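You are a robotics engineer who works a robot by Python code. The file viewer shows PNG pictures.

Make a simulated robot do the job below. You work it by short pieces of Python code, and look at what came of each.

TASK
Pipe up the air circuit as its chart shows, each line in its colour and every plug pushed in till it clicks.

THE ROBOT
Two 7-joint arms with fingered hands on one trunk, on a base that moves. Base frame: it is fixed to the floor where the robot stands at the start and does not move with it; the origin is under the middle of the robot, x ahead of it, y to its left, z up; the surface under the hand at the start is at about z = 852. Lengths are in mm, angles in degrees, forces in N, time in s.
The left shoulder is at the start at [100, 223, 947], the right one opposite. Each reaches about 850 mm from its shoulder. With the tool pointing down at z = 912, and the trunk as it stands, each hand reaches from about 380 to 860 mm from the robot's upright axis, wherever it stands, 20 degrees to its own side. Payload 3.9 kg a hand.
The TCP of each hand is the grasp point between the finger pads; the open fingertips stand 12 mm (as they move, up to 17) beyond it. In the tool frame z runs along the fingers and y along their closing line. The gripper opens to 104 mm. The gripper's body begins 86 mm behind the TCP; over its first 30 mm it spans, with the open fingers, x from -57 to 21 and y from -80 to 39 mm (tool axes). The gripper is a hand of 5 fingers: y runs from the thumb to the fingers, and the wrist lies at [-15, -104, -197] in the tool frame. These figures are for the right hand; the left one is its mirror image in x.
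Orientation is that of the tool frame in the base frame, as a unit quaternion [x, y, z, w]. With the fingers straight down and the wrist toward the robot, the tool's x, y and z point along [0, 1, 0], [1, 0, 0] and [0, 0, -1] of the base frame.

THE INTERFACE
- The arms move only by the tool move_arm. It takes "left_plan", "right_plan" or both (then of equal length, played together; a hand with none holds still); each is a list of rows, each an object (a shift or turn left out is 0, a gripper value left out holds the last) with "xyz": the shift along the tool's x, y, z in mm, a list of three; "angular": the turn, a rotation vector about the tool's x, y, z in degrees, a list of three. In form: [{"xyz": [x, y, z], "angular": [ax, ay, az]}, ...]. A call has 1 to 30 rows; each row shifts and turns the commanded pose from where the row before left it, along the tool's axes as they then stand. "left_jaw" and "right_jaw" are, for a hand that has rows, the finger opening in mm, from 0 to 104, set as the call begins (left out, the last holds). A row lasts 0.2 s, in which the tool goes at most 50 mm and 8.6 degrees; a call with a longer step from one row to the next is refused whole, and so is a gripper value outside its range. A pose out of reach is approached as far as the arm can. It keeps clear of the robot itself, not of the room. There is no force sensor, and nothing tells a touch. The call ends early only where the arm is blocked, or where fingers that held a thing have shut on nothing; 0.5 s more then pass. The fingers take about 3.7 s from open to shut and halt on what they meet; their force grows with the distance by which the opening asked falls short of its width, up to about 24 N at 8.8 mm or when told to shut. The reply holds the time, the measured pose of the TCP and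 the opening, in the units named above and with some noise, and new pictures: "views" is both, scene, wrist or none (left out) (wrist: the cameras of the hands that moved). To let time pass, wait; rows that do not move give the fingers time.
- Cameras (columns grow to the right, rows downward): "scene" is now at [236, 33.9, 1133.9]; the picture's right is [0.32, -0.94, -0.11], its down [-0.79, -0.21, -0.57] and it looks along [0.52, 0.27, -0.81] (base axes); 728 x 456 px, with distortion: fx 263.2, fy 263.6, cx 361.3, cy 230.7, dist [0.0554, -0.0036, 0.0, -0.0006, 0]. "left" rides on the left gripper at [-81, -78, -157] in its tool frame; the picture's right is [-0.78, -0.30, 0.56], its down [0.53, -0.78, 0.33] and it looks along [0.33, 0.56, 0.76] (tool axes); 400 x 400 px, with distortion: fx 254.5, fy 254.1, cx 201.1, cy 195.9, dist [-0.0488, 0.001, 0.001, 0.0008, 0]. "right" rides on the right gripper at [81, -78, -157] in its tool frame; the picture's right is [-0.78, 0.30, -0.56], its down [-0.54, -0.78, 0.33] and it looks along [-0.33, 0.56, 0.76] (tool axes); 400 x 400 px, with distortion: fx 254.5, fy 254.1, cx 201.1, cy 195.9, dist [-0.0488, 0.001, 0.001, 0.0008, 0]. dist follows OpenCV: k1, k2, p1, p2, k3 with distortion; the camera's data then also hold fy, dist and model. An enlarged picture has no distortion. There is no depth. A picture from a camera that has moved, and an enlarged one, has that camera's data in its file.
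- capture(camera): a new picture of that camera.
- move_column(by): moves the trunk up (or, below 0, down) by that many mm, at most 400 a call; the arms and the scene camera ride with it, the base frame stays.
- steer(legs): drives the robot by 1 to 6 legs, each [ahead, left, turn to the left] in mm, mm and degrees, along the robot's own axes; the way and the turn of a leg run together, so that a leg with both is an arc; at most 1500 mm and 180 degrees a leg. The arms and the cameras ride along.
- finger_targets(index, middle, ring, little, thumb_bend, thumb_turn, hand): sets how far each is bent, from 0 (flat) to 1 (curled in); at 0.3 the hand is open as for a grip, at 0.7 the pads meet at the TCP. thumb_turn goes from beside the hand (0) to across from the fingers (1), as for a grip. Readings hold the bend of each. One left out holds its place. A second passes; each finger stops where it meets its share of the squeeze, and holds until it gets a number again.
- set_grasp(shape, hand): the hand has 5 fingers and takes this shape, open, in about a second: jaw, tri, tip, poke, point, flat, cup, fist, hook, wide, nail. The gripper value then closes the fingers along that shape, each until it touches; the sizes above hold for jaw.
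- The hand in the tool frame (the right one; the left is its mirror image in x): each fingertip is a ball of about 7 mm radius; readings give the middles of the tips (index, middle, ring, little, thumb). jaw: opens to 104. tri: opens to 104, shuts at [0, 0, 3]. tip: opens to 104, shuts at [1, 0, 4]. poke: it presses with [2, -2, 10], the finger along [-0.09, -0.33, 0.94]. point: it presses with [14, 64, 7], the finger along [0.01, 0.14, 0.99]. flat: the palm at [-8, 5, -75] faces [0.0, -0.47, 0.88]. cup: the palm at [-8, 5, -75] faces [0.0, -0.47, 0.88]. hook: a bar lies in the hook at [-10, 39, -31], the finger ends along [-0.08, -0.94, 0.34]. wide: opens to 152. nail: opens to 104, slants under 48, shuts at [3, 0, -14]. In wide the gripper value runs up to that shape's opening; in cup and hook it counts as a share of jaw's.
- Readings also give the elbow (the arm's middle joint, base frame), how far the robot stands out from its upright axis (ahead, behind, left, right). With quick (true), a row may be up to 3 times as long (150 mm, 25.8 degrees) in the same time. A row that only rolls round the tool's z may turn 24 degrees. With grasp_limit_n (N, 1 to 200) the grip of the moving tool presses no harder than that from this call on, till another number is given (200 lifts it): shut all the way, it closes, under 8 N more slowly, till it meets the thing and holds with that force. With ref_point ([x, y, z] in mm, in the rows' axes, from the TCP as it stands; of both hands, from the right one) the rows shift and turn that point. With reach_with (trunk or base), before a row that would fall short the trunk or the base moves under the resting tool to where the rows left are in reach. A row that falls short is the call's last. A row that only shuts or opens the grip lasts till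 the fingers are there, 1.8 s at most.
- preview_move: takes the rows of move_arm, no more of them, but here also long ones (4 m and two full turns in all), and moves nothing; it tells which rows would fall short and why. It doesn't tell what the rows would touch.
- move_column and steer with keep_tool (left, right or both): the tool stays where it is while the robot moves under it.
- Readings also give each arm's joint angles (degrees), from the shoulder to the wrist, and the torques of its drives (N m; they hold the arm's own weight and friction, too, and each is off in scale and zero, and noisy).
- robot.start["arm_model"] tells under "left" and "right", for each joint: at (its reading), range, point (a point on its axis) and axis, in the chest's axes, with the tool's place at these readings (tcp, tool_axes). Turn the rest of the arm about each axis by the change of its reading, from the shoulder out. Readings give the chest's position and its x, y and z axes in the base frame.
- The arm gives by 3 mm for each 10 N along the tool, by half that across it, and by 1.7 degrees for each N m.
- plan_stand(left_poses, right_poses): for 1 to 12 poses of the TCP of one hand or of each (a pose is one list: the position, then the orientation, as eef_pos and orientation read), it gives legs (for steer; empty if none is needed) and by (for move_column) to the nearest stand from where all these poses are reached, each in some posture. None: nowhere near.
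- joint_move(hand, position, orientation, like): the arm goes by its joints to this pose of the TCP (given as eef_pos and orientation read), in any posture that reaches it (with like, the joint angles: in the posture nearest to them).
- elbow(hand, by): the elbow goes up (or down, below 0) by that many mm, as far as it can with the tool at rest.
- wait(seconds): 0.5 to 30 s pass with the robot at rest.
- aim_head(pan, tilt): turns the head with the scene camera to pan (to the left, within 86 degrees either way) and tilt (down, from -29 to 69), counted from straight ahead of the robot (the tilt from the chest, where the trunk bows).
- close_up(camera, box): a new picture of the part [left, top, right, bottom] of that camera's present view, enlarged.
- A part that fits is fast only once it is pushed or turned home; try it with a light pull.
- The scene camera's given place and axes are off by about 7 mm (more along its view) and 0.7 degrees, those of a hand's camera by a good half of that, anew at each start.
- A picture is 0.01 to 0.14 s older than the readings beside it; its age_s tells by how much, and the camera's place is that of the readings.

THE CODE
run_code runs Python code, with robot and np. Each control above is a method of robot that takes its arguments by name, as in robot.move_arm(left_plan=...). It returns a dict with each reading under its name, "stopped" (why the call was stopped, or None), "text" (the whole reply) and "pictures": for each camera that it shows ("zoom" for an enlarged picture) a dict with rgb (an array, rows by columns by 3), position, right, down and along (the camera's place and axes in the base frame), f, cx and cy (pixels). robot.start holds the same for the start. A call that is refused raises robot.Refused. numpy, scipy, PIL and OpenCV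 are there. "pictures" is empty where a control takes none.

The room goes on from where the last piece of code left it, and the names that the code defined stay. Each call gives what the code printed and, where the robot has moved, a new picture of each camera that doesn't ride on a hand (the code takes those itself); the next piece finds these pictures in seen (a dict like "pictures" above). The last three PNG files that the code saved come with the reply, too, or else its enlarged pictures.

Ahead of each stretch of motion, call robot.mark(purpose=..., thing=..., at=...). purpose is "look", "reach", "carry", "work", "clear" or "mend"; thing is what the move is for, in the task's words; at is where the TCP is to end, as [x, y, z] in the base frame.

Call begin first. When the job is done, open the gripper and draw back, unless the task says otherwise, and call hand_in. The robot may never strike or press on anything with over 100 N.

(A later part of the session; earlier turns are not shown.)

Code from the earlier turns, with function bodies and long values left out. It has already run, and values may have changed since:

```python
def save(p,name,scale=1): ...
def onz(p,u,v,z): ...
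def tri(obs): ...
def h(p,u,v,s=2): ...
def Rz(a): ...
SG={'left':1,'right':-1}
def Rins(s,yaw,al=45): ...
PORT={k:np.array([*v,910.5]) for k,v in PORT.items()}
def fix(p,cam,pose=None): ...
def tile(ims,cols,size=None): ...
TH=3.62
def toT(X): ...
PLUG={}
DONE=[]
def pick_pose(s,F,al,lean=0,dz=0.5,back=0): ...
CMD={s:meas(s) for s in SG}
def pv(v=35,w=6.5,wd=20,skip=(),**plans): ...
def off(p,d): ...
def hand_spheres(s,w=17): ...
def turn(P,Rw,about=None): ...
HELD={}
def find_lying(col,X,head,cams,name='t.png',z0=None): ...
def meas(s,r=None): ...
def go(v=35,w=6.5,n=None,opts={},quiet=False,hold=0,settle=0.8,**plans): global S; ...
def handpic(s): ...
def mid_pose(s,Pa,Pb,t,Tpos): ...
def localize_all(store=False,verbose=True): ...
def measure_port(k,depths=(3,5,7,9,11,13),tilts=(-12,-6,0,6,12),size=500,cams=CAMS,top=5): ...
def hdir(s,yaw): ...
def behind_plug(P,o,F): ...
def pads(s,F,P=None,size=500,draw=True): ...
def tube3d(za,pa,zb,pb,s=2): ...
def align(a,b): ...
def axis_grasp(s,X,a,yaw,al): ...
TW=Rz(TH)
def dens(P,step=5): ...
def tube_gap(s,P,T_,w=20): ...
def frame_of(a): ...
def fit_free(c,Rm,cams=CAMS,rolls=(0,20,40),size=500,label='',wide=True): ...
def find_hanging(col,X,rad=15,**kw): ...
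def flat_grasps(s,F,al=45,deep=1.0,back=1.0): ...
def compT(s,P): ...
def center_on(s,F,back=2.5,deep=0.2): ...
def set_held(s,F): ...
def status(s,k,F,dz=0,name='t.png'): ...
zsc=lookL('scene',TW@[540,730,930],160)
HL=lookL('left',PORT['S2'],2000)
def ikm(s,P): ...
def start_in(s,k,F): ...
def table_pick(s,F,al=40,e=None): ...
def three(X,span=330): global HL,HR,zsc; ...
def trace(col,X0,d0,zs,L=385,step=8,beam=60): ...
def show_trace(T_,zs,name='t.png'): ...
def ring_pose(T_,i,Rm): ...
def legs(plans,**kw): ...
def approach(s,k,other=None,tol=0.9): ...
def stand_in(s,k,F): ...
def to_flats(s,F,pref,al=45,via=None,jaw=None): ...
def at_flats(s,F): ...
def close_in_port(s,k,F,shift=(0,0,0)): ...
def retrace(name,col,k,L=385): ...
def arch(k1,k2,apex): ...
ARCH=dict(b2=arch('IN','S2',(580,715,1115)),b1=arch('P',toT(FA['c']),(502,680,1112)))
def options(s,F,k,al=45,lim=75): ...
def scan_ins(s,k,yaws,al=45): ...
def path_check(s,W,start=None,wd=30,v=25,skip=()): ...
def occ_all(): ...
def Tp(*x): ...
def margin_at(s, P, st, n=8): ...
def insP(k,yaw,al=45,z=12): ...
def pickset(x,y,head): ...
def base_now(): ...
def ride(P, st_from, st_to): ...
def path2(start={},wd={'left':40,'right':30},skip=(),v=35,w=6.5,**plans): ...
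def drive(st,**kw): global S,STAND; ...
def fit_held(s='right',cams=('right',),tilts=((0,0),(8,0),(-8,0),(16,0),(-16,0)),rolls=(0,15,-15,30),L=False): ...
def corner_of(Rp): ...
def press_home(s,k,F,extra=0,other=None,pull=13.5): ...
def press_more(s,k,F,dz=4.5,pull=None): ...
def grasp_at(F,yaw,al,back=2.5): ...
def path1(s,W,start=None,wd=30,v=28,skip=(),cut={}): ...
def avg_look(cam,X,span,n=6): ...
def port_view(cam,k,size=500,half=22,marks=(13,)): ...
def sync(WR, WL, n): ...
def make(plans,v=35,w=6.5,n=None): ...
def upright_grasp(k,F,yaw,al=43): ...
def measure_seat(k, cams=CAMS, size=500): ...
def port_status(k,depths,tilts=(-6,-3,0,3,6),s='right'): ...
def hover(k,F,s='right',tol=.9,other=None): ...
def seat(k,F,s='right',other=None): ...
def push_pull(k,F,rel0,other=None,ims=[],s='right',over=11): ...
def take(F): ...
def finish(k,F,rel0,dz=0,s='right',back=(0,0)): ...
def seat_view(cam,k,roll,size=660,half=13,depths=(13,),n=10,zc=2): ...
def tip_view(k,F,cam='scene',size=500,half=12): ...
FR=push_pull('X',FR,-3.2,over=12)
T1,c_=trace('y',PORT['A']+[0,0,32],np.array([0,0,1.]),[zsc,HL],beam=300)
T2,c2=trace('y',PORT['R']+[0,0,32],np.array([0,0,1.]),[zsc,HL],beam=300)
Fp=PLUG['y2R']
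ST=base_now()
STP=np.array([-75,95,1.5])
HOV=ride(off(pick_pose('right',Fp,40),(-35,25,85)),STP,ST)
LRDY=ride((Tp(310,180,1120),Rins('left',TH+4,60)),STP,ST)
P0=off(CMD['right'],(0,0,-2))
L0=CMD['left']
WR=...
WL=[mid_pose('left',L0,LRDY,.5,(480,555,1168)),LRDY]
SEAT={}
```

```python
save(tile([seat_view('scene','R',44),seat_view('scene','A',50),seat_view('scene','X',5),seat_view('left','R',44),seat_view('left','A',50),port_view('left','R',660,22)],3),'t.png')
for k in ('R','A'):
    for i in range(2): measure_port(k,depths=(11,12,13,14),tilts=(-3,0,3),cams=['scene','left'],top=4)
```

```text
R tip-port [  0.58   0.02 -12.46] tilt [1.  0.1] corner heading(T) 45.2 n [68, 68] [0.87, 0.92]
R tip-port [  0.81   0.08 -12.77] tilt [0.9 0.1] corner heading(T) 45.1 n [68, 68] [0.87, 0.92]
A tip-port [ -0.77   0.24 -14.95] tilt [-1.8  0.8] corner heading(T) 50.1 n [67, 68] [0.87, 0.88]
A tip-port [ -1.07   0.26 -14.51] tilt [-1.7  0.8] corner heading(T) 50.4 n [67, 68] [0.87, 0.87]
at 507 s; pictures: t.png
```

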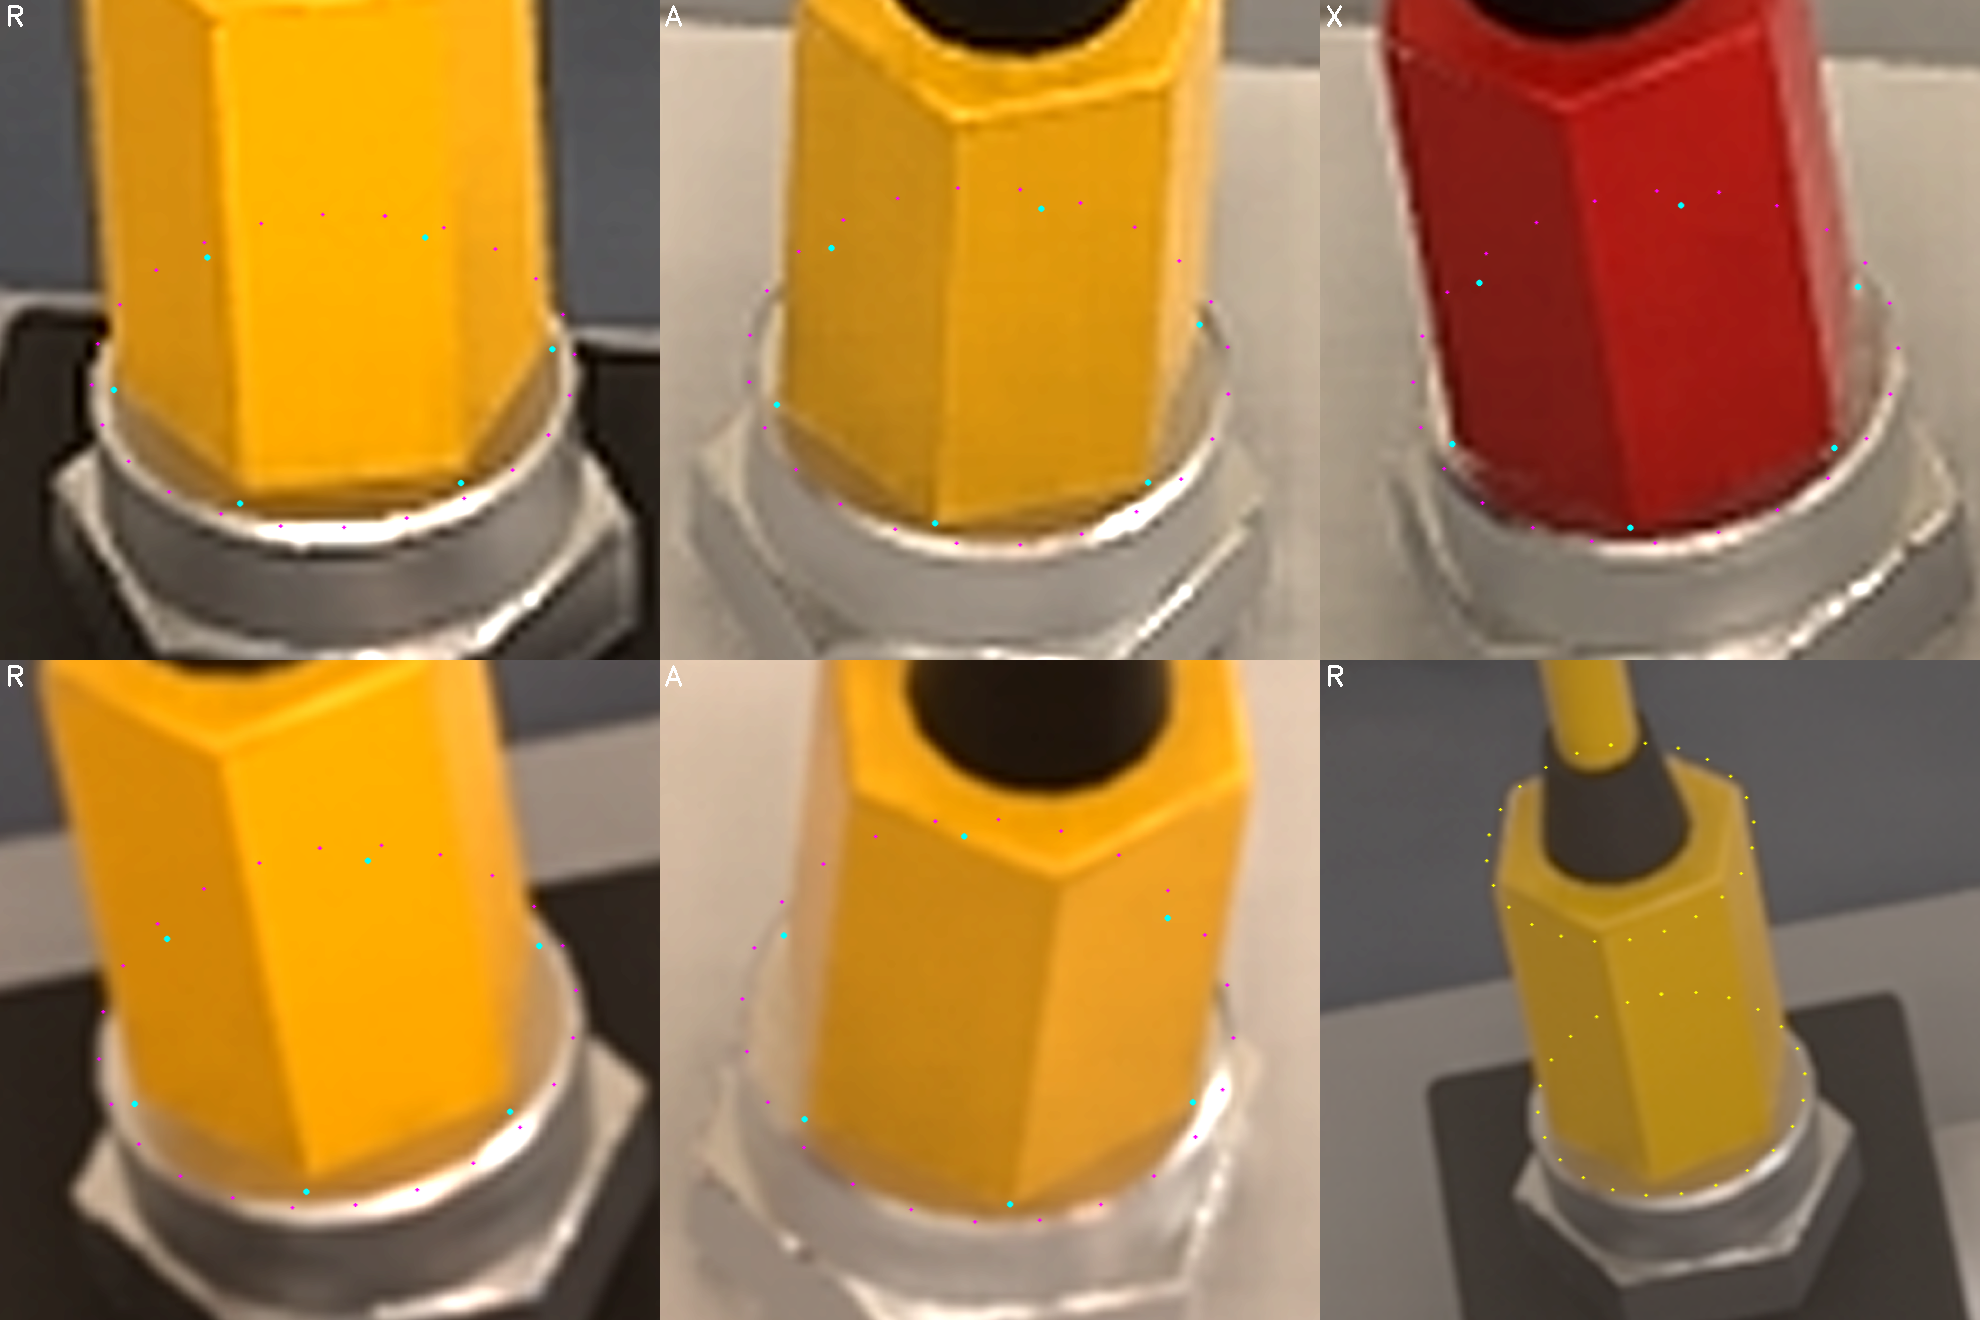

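```python
FRR=dict(c=PORT['R']+[0.3,0,12.3],a=np.array([0,0,-1.]),R=None)
Fm=measure_port('R',depths=(12,13),tilts=(0,),cams=['scene','left'],top=2); FRR['R']=align(Fm['a'],np.array([0,0,-1.]))@Fm['R']
P0=CMD['right']; G=grasp_at(FRR,14,44,back=3); G=(G[0]-[3,1.2,1.5],G[1])
W=[mid_pose('right',P0,G,.55,(470,285,965)),mid_pose('right',P0,G,.95,(572,385,960)),mid_pose('right',P0,G,1,(625,445,955)),off(G,36*hdir('right',14)+[0,0,10]),G]
path1('right',W,v=35)
```

```text
R tip-port [  0.99   0.1  -12.94] tilt [0.9 0.1] corner heading(T) 45.1 n [68, 68] [0.87, 0.93]
every row is in reach
right 
0 [386. 189. 949.] [('little/filter', 68.9), ('index/filter', 71.4)] [] 174
1 [392. 198. 952.] [('little/filter', 71.9), ('ring/filter', 76.3)] [] 164
2 [402. 209. 956.] [('little/filter', 77.2), ('ring/filter', 83.3)] [] 155
3 [412. 222. 959.] [('little/filter', 83.7), ('ring/filter', 91.3)] [] 150
4 [424. 235. 961.] [('little/filter', 90.8), ('index/table', 98.5)] [] 148
5 [436. 249. 963.] [('little/filter', 98.0), ('index/table', 100.3)] [] 150
6 [450. 263. 964.] [('index/table', 101.5), ('thumb/table', 103.3)] [] 154
7 [463. 278. 965.] [('index/board', 98.9), ('index/table', 102.1)] [] 160
8 [478. 293. 965.] [('index/board', 94.2), ('thumb/board', 97.9)] [] 168
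9 [494. 309. 964.] [('index/board', 91.6), ('thumb/board', 94.0)] [] 176
10 [512. 326. 964.] [('index/A', 83.4), ('index/main', 86.2)] [] 183
11 [531. 344. 963.] [('index/A', 68.6), ('index/main', 73.3)] [] 192
12 [551. 363. 961.] [('thumb/A', 55.0), ('index/A', 60.9)] [] 200
13 [571. 384. 960.] [('thumb/A', 39.4), ('index/F', 54.7)] [] 209
14 [594. 408. 959.] [('thumb/A', 40.3), ('index/F', 43.7)] [] 206
15 [616. 433. 957.] [('little/F', 42.9), ('ring/F', 45.0)] [] 204
16 [634. 460. 950.] [('little/F', 33.9), ('ring/F', 39.3)] [] 199
17 [646. 487. 936.] [('index/R', 23.5), ('thumb/R', 28.7)] [] 192
18 [643. 513. 928.] [('thumb/R', 7.0), ('index/R', 8.1)] [('y1', 16, 'cam')] 176
19 [638. 524. 925.] [('index/R', 2.9), ('thumb/R', 7.8)] [('y1', 4, 'cam')] 166
at 507 s; pictures: scene, 5307_zoom.png, 5309_zoom.png
```

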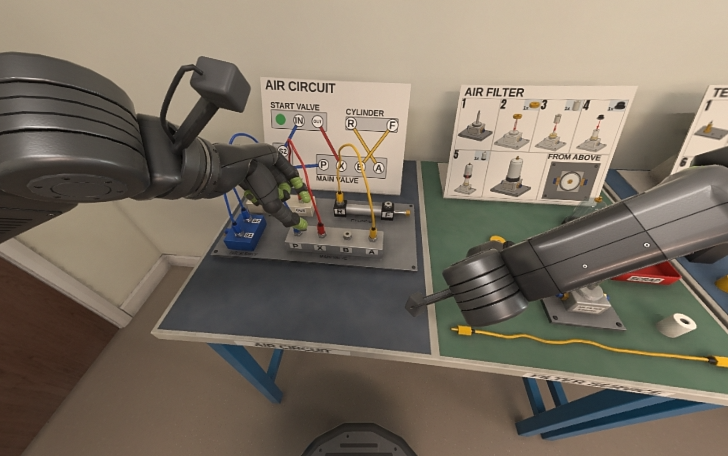

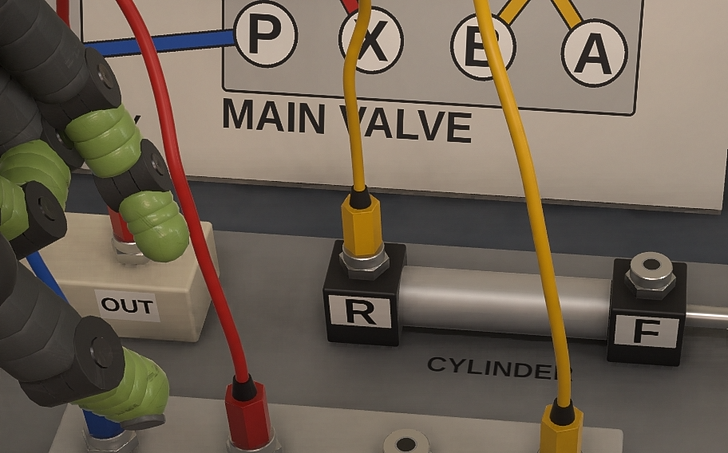

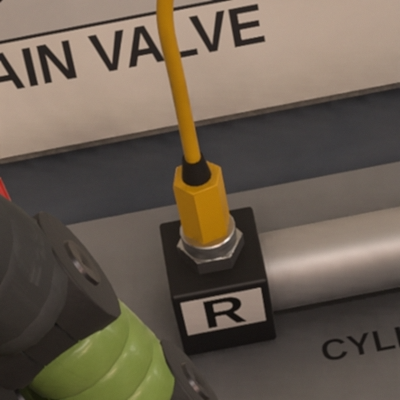

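```python
G=grasp_at(FRR,18,40,back=3); G=(G[0]-[3,1.2,1.5],G[1])
W=[mid_pose('right',P0,G,.55,(470,285,965)),mid_pose('right',P0,G,.95,(572,385,960)),mid_pose('right',P0,G,1,(625,445,955)),off(G,36*hdir('right',18)+[0,0,10]),G]
print(tube_gap('right',G,ARCH['y1'],30),tube_gap('right',off(G,(0,0,-4)),ARCH['y1'],30)); pv(right=W,wd=30,skip=['R'])
robot.mark(purpose='mend',thing='yellow plug in R, not quite home',at=G[0].round().tolist())
go(right=W)
FRR=at_flats('right',FRR); print(toT(center_on('right',FRR,3,0)[0]-CMD['right'][0]))
```

```text
(17, 'index') (18, 'cam')
20 rows: every row is in reach
right fingertips at the last pose, as now bent (base frame): [[627.0, 577.0, 924.0], [618.0, 525.0, 950.0], [621.0, 508.0, 942.0], [625.0, 496.0, 937.0], [584.0, 559.0, 924.0]]
  right [('little/cyl', (17.2, 19)), ('index/cyl', (19.7, 19)), ('thumb/cyl', (19.9, 19)), ('ring/cyl', (22.2, 19)), ('little/F', (30.6, 16))]
  hands apart (152, 'thumb', 'cam')
right at [603.9 565.4 926.1] err [0.4 1.8 0.9] (reply [1.1 3.  0.3] ) rot [ 0.7 -0.  -0.1] w 32.4 q [  78   16  -89   52  -57   28 -166] elb [ 344  174 1096]
 T [639.3 528.8 920.9] axis [-0.03  0.   -1.  ] n [46, 54, 66] [0.92, 0.84, 0.88] off 0.34
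    index y 21.0 toward-hand -0.4 toward-tip -3.2 | angle from corner (+ toward hand) 27 49 0.18
    thumb y -25.2 toward-hand -0.5 toward-tip -2.5 | angle from corner (+ toward hand) -29 91 0.3
    corner angle -27.6
[2.13 0.24 0.09]
at 512 s; pictures: scene, t.png
```

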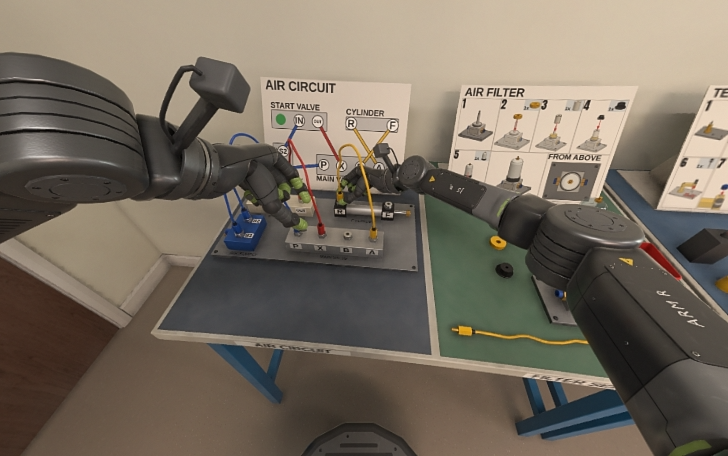

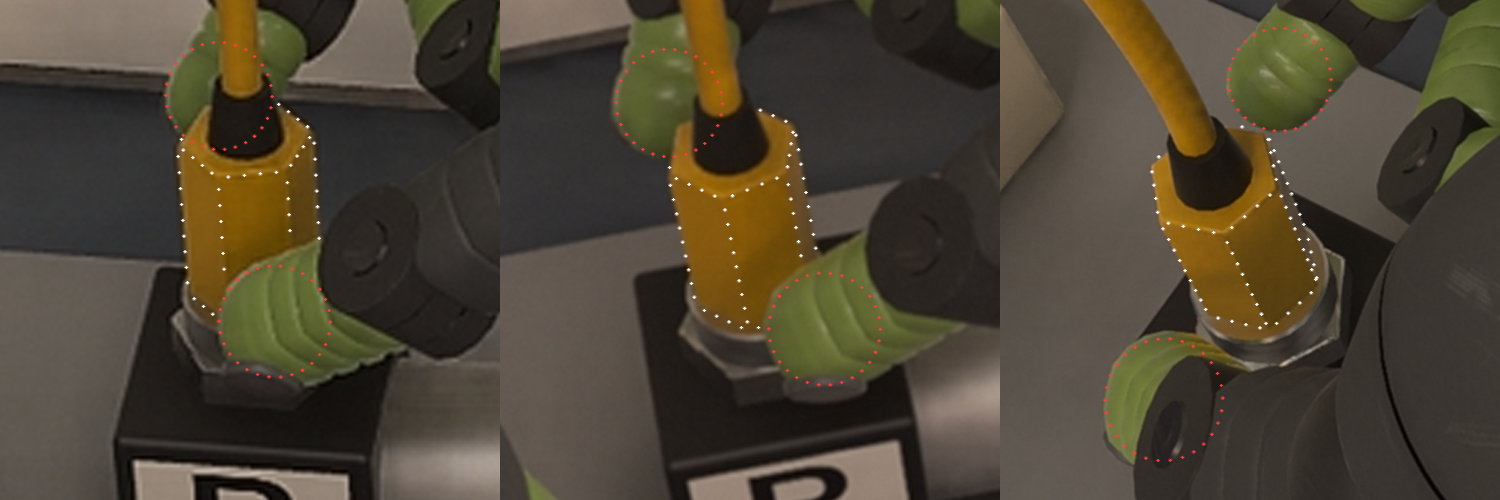

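```python
def pair(k): 
    localize_all(verbose=False); return [port_view(c,k,560,19) for c in ('scene','left')]
a0=pair('R')
robot.mark(purpose='work',thing='yellow plug into R',at=(CMD['right'][0]-[0,0,2]).round().tolist())
FR=close_in_port('right','R',FRR,shift=(1.3,0.2,0)); rel0=(FR['c']-CMD['right'][0])[2]; C0=CMD['right']; a1=pair('R')
go(right=[off(CMD['right'],(-1.5,-.7,-14))],n=5,opts=dict(grasp_limit_n=24),settle=0.2,quiet=True)
FR=port_status('R',(11,12,13,14),tilts=(-3,0,3)); measure_seat('R'); a2=pair('R')
save(tile([a0[0],a1[0],a2[0],a0[1],a1[1],a2[1]],3),'t.png')
```

```text
right R tip-port [ -1.49  -0.48 -12.78] tilt [-2.2 -0.8] | held [-1.   1.1  5.7] al 40.1 skew -2.4 roll 27.3 | n [40, 38, 42] [0.87, 0.9, 0.92] off 0.19
    index y 15.3 toward-hand 0.1 toward-tip -3.2 | angle from corner (+ toward hand) 28 24 0.1
    thumb y -15.8 toward-hand 0.3 toward-tip -3.2 | angle from corner (+ toward hand) -26 89 0.25
    force [ 0.4 -0.4  0.5] give [ 0.8 -0.9  0.2] w 15.2
R tip-port [  0.54  -0.3  -15.02] tilt [-1.3 -1.2] corner heading(T) 47.5 n [38, 40, 37] [0.85, 0.86, 0.94]
    index y 10.4 toward-hand -0.3 toward-tip -2.0 | angle from corner (+ toward hand) 28 7 0.08
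    thumb y -13.0 toward-hand 0.1 toward-tip -2.2 | angle from corner (+ toward hand) -29 78 0.2
    force [ -0.6  -0.3 -12.2] give [4.8 0.3 9.8] plug z - cmd z 7.3 centre [1.09 0.23]
R depth 14.65 tilt -2.0 -0.5 score 0.82 [np.float64(14.6), np.float64(14.6), np.float64(14.6)] 3
at 514 s; pictures: scene, t.png
```

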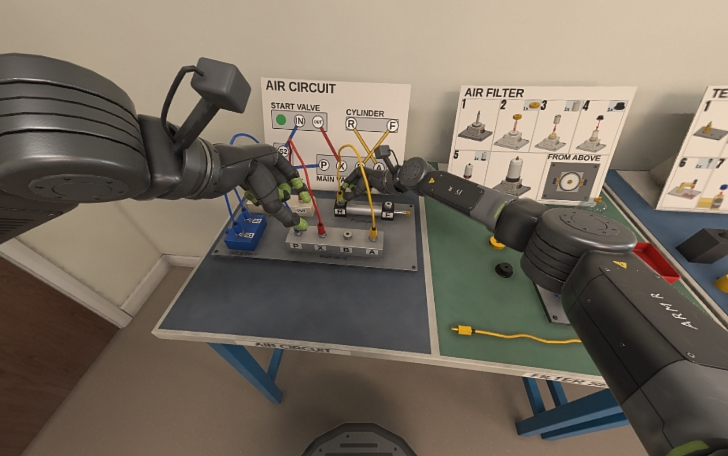

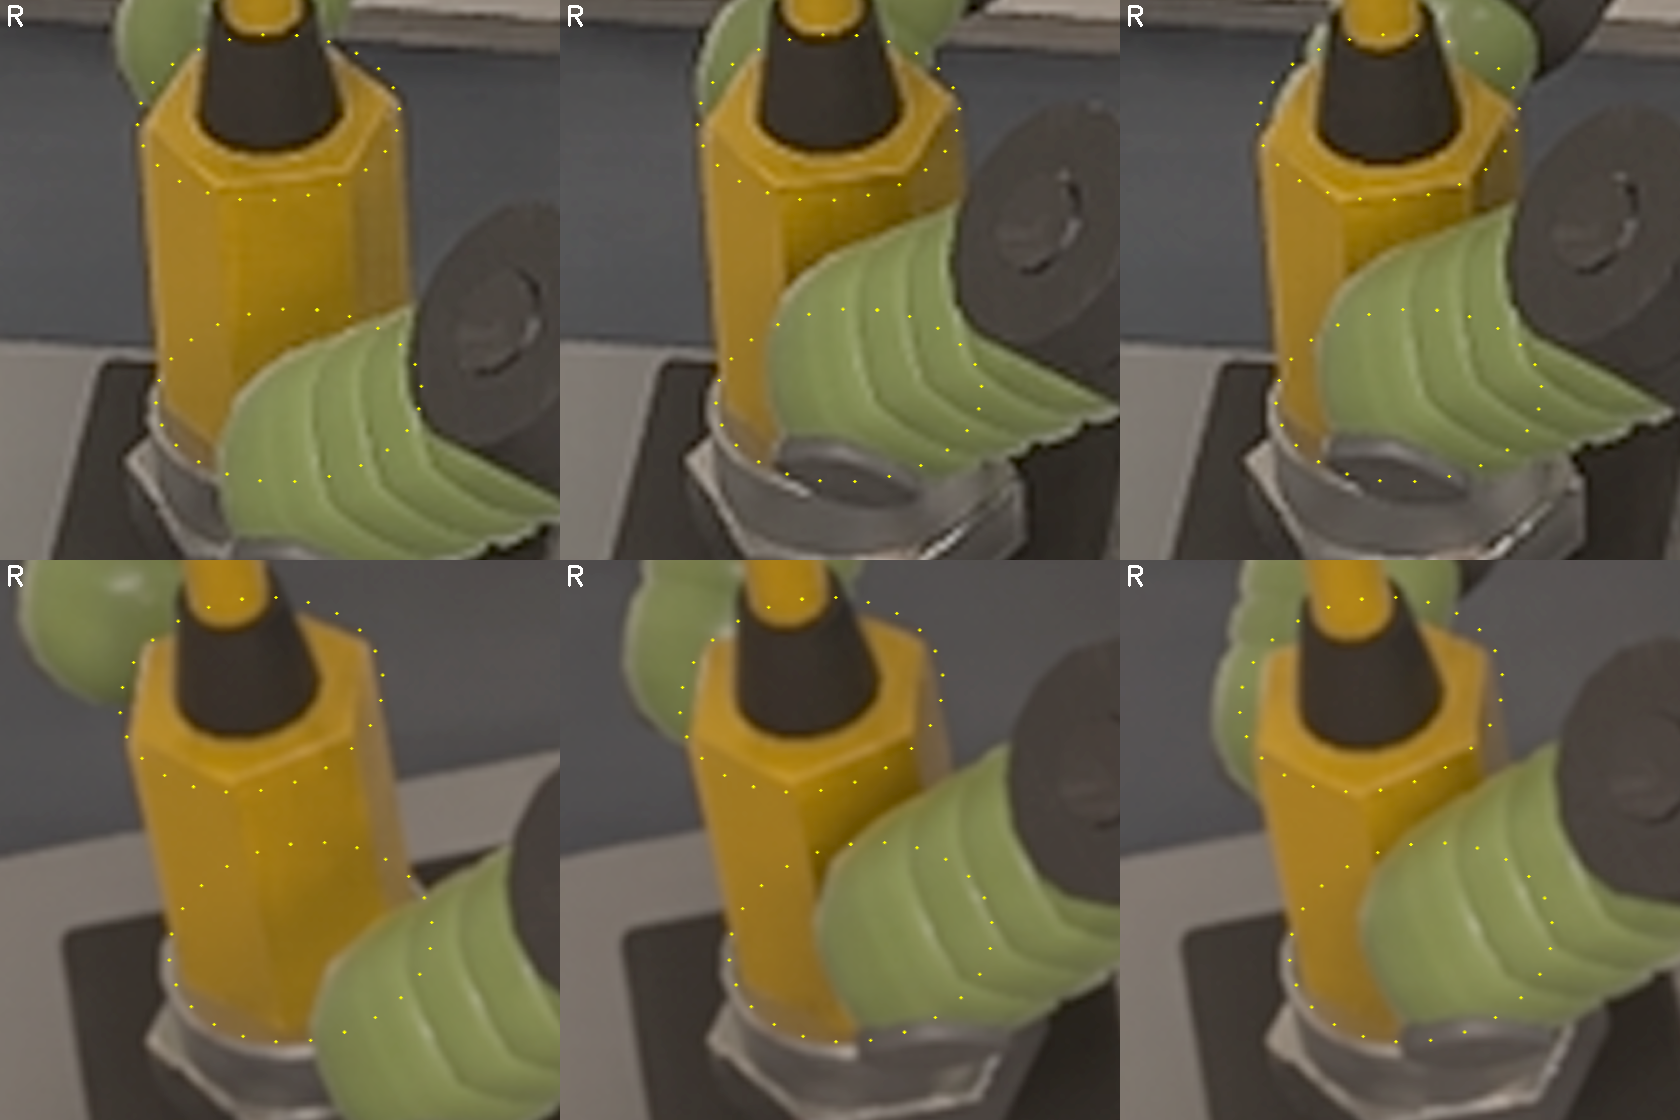

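```python
go(right=[off(CMD['right'],(-1.8,-.3,-3))],n=2,settle=0.2,quiet=True)
FR=port_status('R',(12,13,14),tilts=(-3,0,3)); measure_seat('R'); a3=pair('R')
go(right=[off(C0,(0,0,2.0))],n=5,settle=0.2,quiet=True)
FR=port_status('R',(12,13,14),tilts=(-3,0,3)); measure_seat('R'); a4=pair('R'); print(rel0)
save(tile([a2[0],a3[0],a4[0],a2[1],a3[1],a4[1]],3),'t.png')
```

```text
R tip-port [ -0.67  -0.33 -13.93] tilt [-1.3 -1.1] corner heading(T) 47.0 n [40, 40, 38] [0.87, 0.89, 0.91]
    index y 11.4 toward-hand -0.5 toward-tip -1.4 | angle from corner (+ toward hand) 27 0 0
    thumb y -13.2 toward-hand 0.1 toward-tip -2.1 | angle from corner (+ toward hand) -29 80 0.2
    force [ -2.1   0.3 -15.6] give [ 5.2  0.9 13.2] plug z - cmd z 11.4 centre [-0.09  0.14]
R depth 13.70 tilt 0.0 -1.0 score 0.83 [np.float64(12.7), np.float64(13.7), np.float64(12.9)] 3
R tip-port [ -0.71  -0.23 -13.44] tilt [-0.6 -0.6] corner heading(T) 49.8 n [38, 36, 35] [0.92, 0.87, 0.95]
    index y 10.8 toward-hand -0.8 toward-tip -3.6 | angle from corner (+ toward hand) -33 11 0.05
    thumb y -13.3 toward-hand 1.0 toward-tip -3.4 | angle from corner (+ toward hand) 33 79 0.19
    force [ 1.2 -1.3  7.8] give [ 1.4  0.5 -2.8] plug z - cmd z -7.1 centre [-0.44  0.05]
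R depth 13.85 tilt 0.0 -1.0 score 0.83 [np.float64(13.8), np.float64(12.6), np.float64(13.6)] 3
-4.431033563696246
at 517 s; pictures: scene, t.png
```

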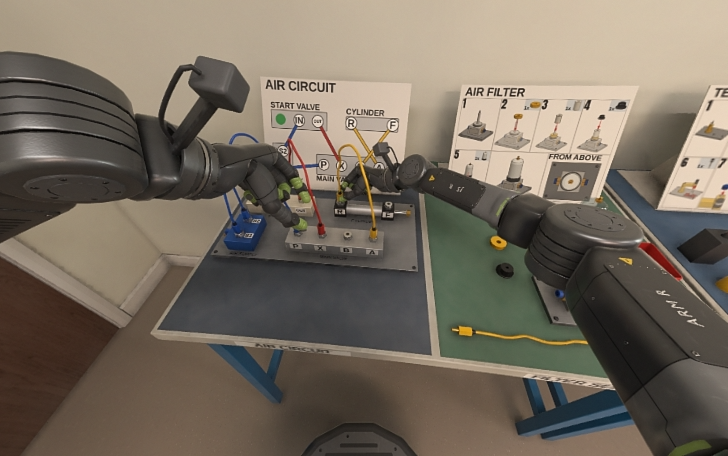

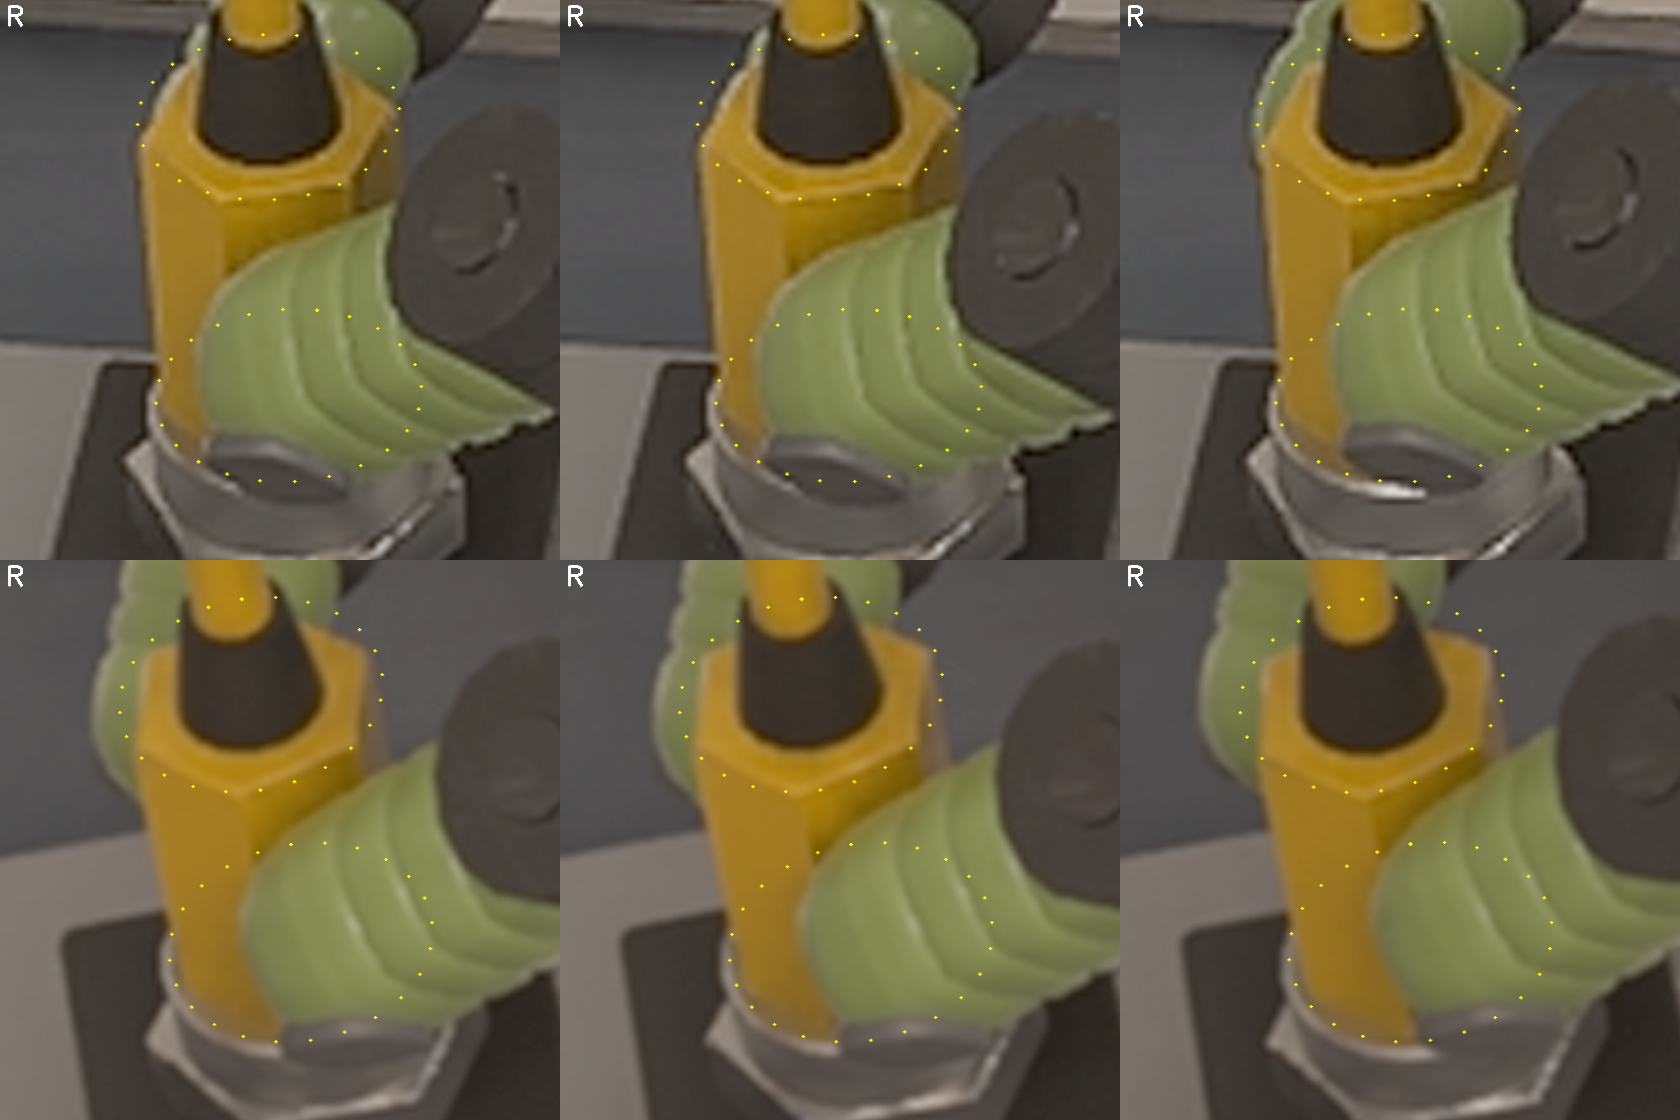

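```python
P0=off(CMD['right'],(0,0,-3))
W=[off(P0,30*hdir('right',18)+[0,0,12]),mid_pose('right',P0,HOV,0,(625,445,955)),mid_pose('right',P0,HOV,.05,(572,385,960)),mid_pose('right',P0,HOV,.45,(470,285,965)),HOV]
robot.mark(purpose='clear',thing='plug in R',at=W[0][0].round().tolist())
go(right=[P0],n=1,hold=2,opts=dict(right_jaw=30),settle=0,quiet=True)
pv(right=W,wd=30,skip=['R'])
robot.mark(purpose='reach',thing='second yellow line, right plug',at=(Fp['c']+[0,0,42]).round().tolist())
if go(right=W,settle=.3):
    localize_all(verbose=False); save(tile([port_view('scene',k,480) for k in ('X','A','R')]+[seat_view('scene','R',49,480)],4),'z1.png')
    for k in ('X','A','R'): SEAT[k]=measure_seat(k,['scene','left'])
    drive(STP)
    FR=find_lying('y',Fp['c'],-87,['right'])
    save(np.hstack([robot.capture(camera=c)['pictures'][c]['rgb'] for c in SG]),'h.png',2)
```

```text
20 rows: every row is in reach
right fingertips at the last pose, as now bent (base frame): [[393.0, 211.0, 942.0], [365.0, 238.0, 992.0], [364.0, 230.0, 1009.0], [363.0, 224.0, 1021.0], [349.0, 206.0, 943.0]]
  right [('little/cyl', (21.6, 0)), ('thumb/cyl', (23.7, 0)), ('index/cyl', (24.3, 0)), ('ring/cyl', (26.4, 0)), ('little/F', (31.5, 2))]
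  hands apart (152, 'thumb', 'cam')
right at [370.9 210.9 946.9] err [ 0.9  2.3 -0.8] (reply [ 1.5  1.8 -1. ] ) rot [ 0.7 -0.  -0.1] w 31.7 q [ 114   37 -129  138 -130  103  -89] elb [ 309   52 1259]
X depth 14.80 tilt -2.0 -1.5 score 0.77 [np.float64(15.2), np.float64(14.9), np.float64(14.8)] 2
A depth 14.40 tilt 0.0 0.5 score 0.81 [np.float64(13.6), np.float64(14.4), np.float64(14.4)] 2
R depth 13.25 tilt 0.0 0.0 score 0.87 [np.float64(13.3), np.float64(11.5), np.float64(13.2)] 2
base [-73.38  99.23   1.28] None
left [ 309.9  187.8 1119.3]
right [ 299.3 -154.9  947. ]
plug [ 344.49 -168.53  858.87] T [ 333.16 -189.94  858.87] head -87.2 [0.89] [-0.04 -0.03]
at 525 s; pictures: scene, z1.png, t.png, h.png
```

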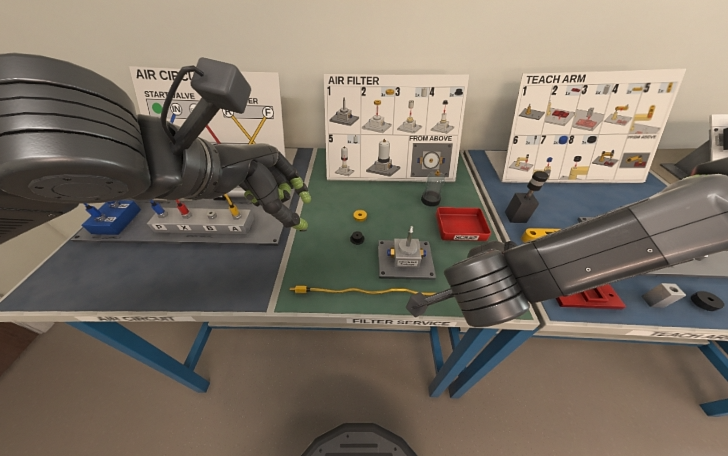

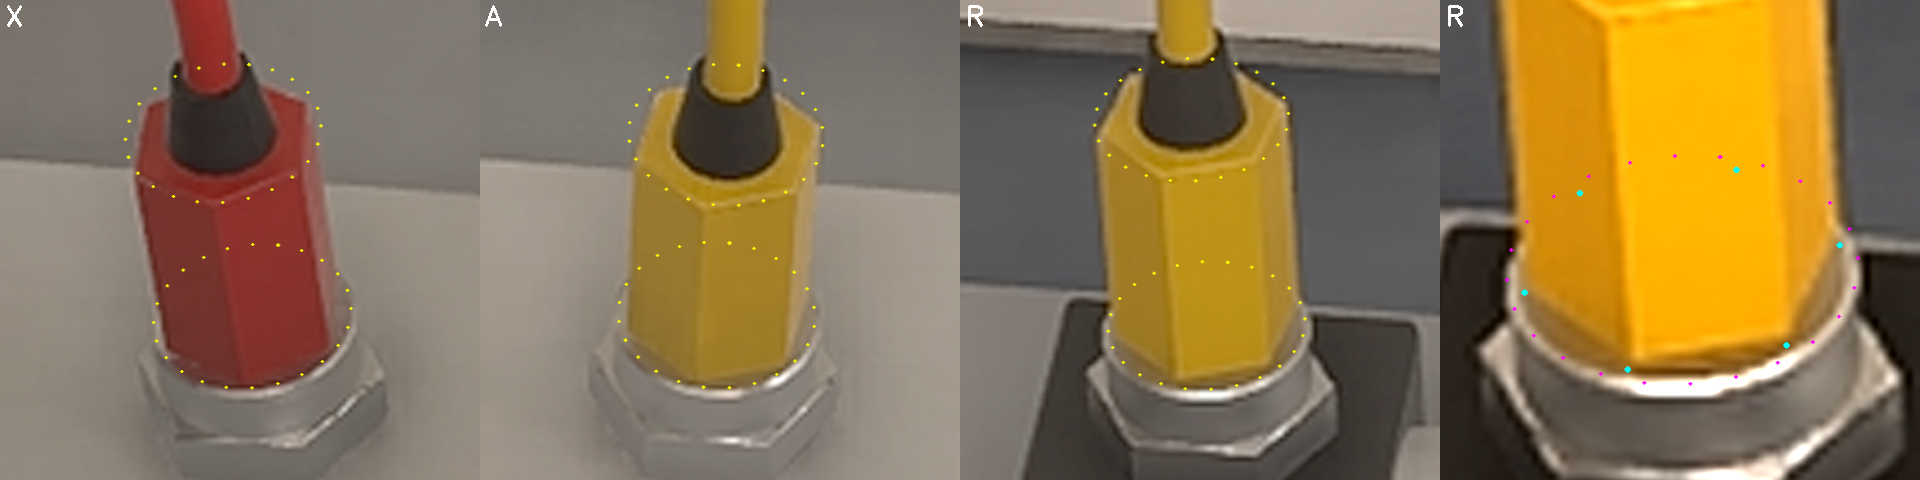

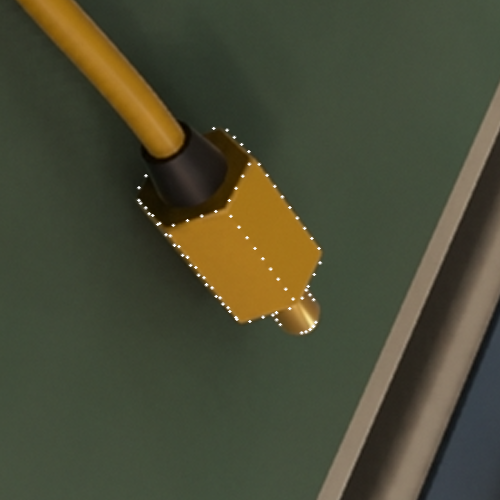

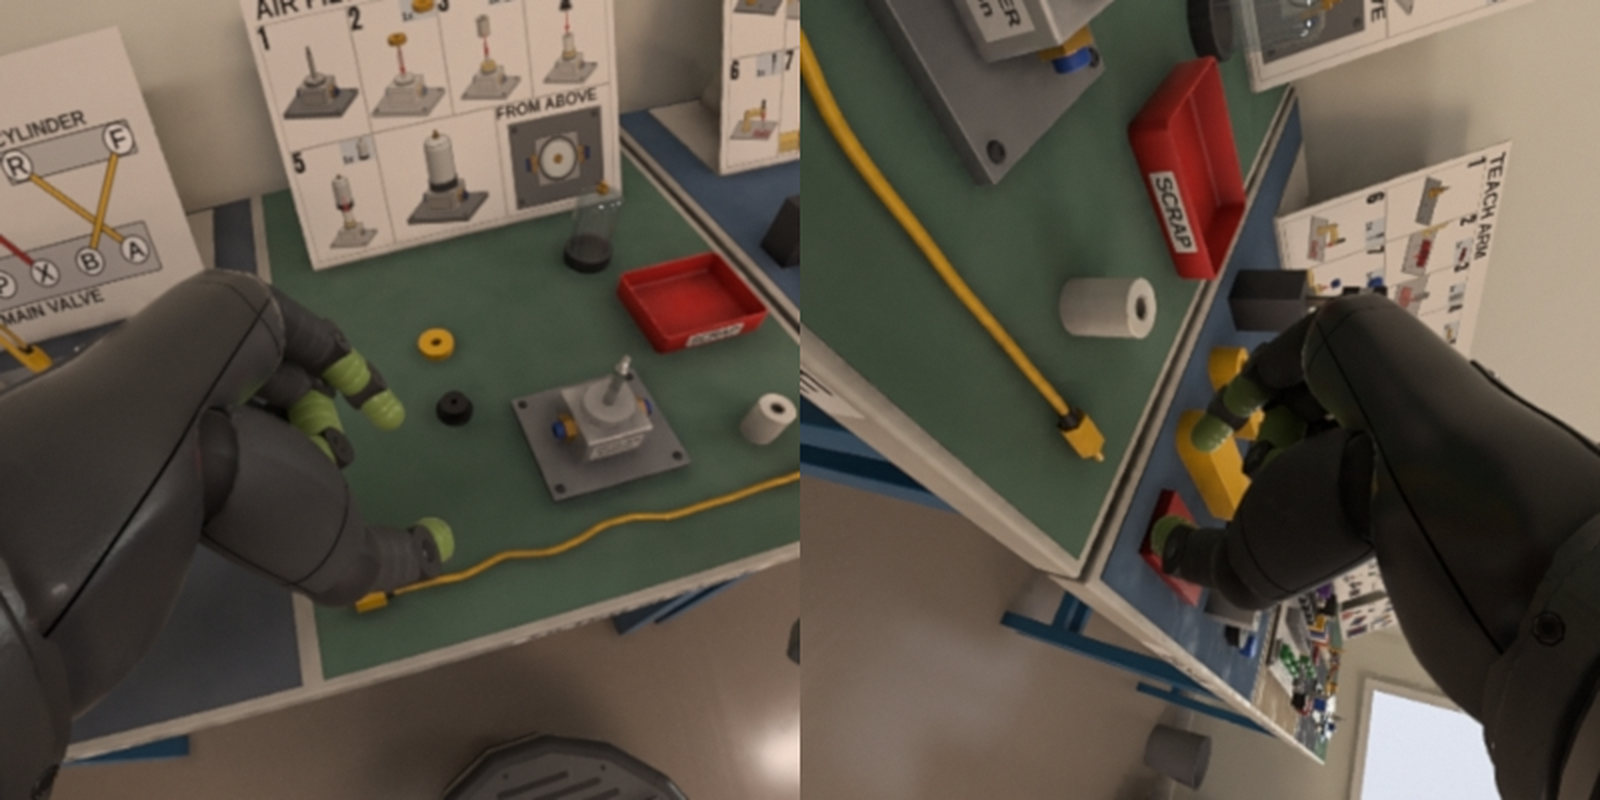

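```python
pl_=fix(robot.capture(camera='left')['pictures']['left'],'left'); pr_=fix(robot.capture(camera='right')['pictures']['right'],'right')
E_,e_=tri([h(pl_,776,406),h(pr_,341,307)]); print(toT(E_),e_)
rr=np.linalg.norm(onz(pr_,341/2,278/2,E_[2])-E_); print('radius',rr)
St_,e_=tri([h(pl_,625,360),(fix(robot.capture(camera='scene')['pictures']['scene'],'scene'),411,228)]); print('stud',toT(St_),e_)
ELEM=toT(E_)
def elem_gap(s,Q,w):
    A,nm=hand_spheres(s,w); C=(A[:,:3]@Q[1].T+Q[0])@TW; q=np.c_[np.linalg.norm(C[:,:2]-ELEM[:2],axis=1)-17,C[:,2]-ELEM[2]]; d=np.linalg.norm(np.maximum(q,0),axis=1)+np.minimum(q.max(1),0)-A[:,3]; return round(d.min(),1),nm[d.argmin()]
G=pick_pose('right',FR,42,0,-2.3)
for dz in (0,12,30): print(dz,elem_gap('right',off(G,(0,0,dz)),27),elem_gap('right',off(G,(0,0,dz)),32))
print(meas('right')[0]-CMD['right'][0])
```

```text
[ 387.38 -147.94  889.57] [0.09, 0.09]
radius 14.332950367101022
stud [425.96  -1.37 965.33] [0.71, 0.71]
0 (np.float64(-3.6), 'index') (np.float64(-4.7), 'index')
12 (np.float64(-2.4), 'index') (np.float64(-3.3), 'index')
30 (np.float64(10.8), 'index') (np.float64(10.1), 'index')
[ 1.05  2.21 -0.84]
at 525 s; pictures: none, as the robot has not moved
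```

```python
def elem_gap(s,Q,w):
    A,nm=hand_spheres(s,w); C=(A[:,:3]@Q[1].T+Q[0])@TW; q=np.c_[np.linalg.norm(C[:,:2]-ELEM[:2],axis=1)-15,C[:,2]-ELEM[2]]; d=np.linalg.norm(np.maximum(q,0),axis=1)+np.minimum(q.max(1),0)-A[:,3]; return float(round(d.min(),1)),nm[d.argmin()]
for al in (42,36,32):
    for yw in (0,6,12):
        G=off(turn(pick_pose('right',FR,al,0,-2.3),Rz(yw)),(-2.5,0,0))
        print(al,yw,[elem_gap('right',off(G,(0,0,dz)),26) for dz in (2,8,15)])
```

```text
42 0 [(0.7, 'index'), (0.7, 'index'), (2.8, 'index')]
42 6 [(1.6, 'index'), (1.6, 'index'), (3.6, 'index')]
42 12 [(3.7, 'index'), (3.7, 'index'), (5.4, 'index')]
36 0 [(2.4, 'index'), (2.7, 'index'), (5.9, 'index')]
36 6 [(2.6, 'index'), (2.9, 'index'), (6.1, 'index')]
36 12 [(4.0, 'index'), (4.3, 'index'), (7.2, 'index')]
32 0 [(3.7, 'index'), (4.4, 'index'), (8.0, 'index')]
32 6 [(3.5, 'index'), (4.2, 'index'), (7.9, 'index')]
32 12 [(4.4, 'index'), (5.1, 'index'), (8.5, 'index')]
at 525 s; pictures: none, as the robot has not moved
```

```python
e=np.array([1.1,2.4,-.3]); G0=off(turn(pick_pose('right',FR,37,0,-2.3,back=-3.5),Rz(3)),(-2.5,0,0)); G=(G0[0]-e,G0[1])
W=[off(G,(-8,-2,42)),off(G,(0,0,14)),G]
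M=sync(W,[CMD['left']]*3,10)['right']; print([elem_gap('right',(Q[0]+e,Q[1]),26)[0] for Q in M])
go(right=M,v=None,opts=dict(right_jaw=26),settle=0.1); i0=handpic('right')
pic=robot.capture(camera='right')['pictures']['right']['rgb']
go(right=[CMD['right']],n=1,opts=dict(right_jaw=0,grasp_limit_n=5),settle=0.1); i1=handpic('right')
robot.mark(purpose='carry',thing='second yellow line by its plug',at=(CMD['right'][0]+[0,0,22]).round().tolist())
ok=go(right=[off(CMD['right'],(-3,0,22))],v=8,settle=0.1)
HELD['right']=(np.array([2,0,2.]),G[1].T@FR['R'])
save(np.hstack([i0,i1,handpic('right')]),'t.png',1.3); save(np.hstack([pic,robot.capture(camera='right')['pictures']['right']['rgb']]),'h.png',2)
```

```text
[62.9, 55.8, 47.7, 40.1, 31.1, 18.9, 9.0, 4.6, 4.2, 4.2]
right at [ 340.3 -167.2  863.5] err [-0.5  4.8  3.1] (reply [0.  4.8 2. ] ) rot [ 0.5 -0.2 -0.1] w 26.7 q [ 100   46 -132  130 -150   93  -96] elb [ 216 -331 1190]
right at [ 342.7 -166.3  865.1] err [1.9 5.6 4.7] (reply [3.6 5.3 2.8] ) rot [ 0.5 -0.9  0.1] w 6.0 q [ 100   46 -132  130 -151   93  -95] elb [ 219 -331 1192]
right at [ 338.4 -168.5  882.9] err [0.6 3.6 0.5] (reply [-0.1  3.3 -0.3] ) rot [ 0.6 -0.1  0.1] w 5.6 q [ 103   48 -131  132 -148   94  -97] elb [ 211 -338 1200]
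at 531 s; pictures: scene, t.png, h.png
```

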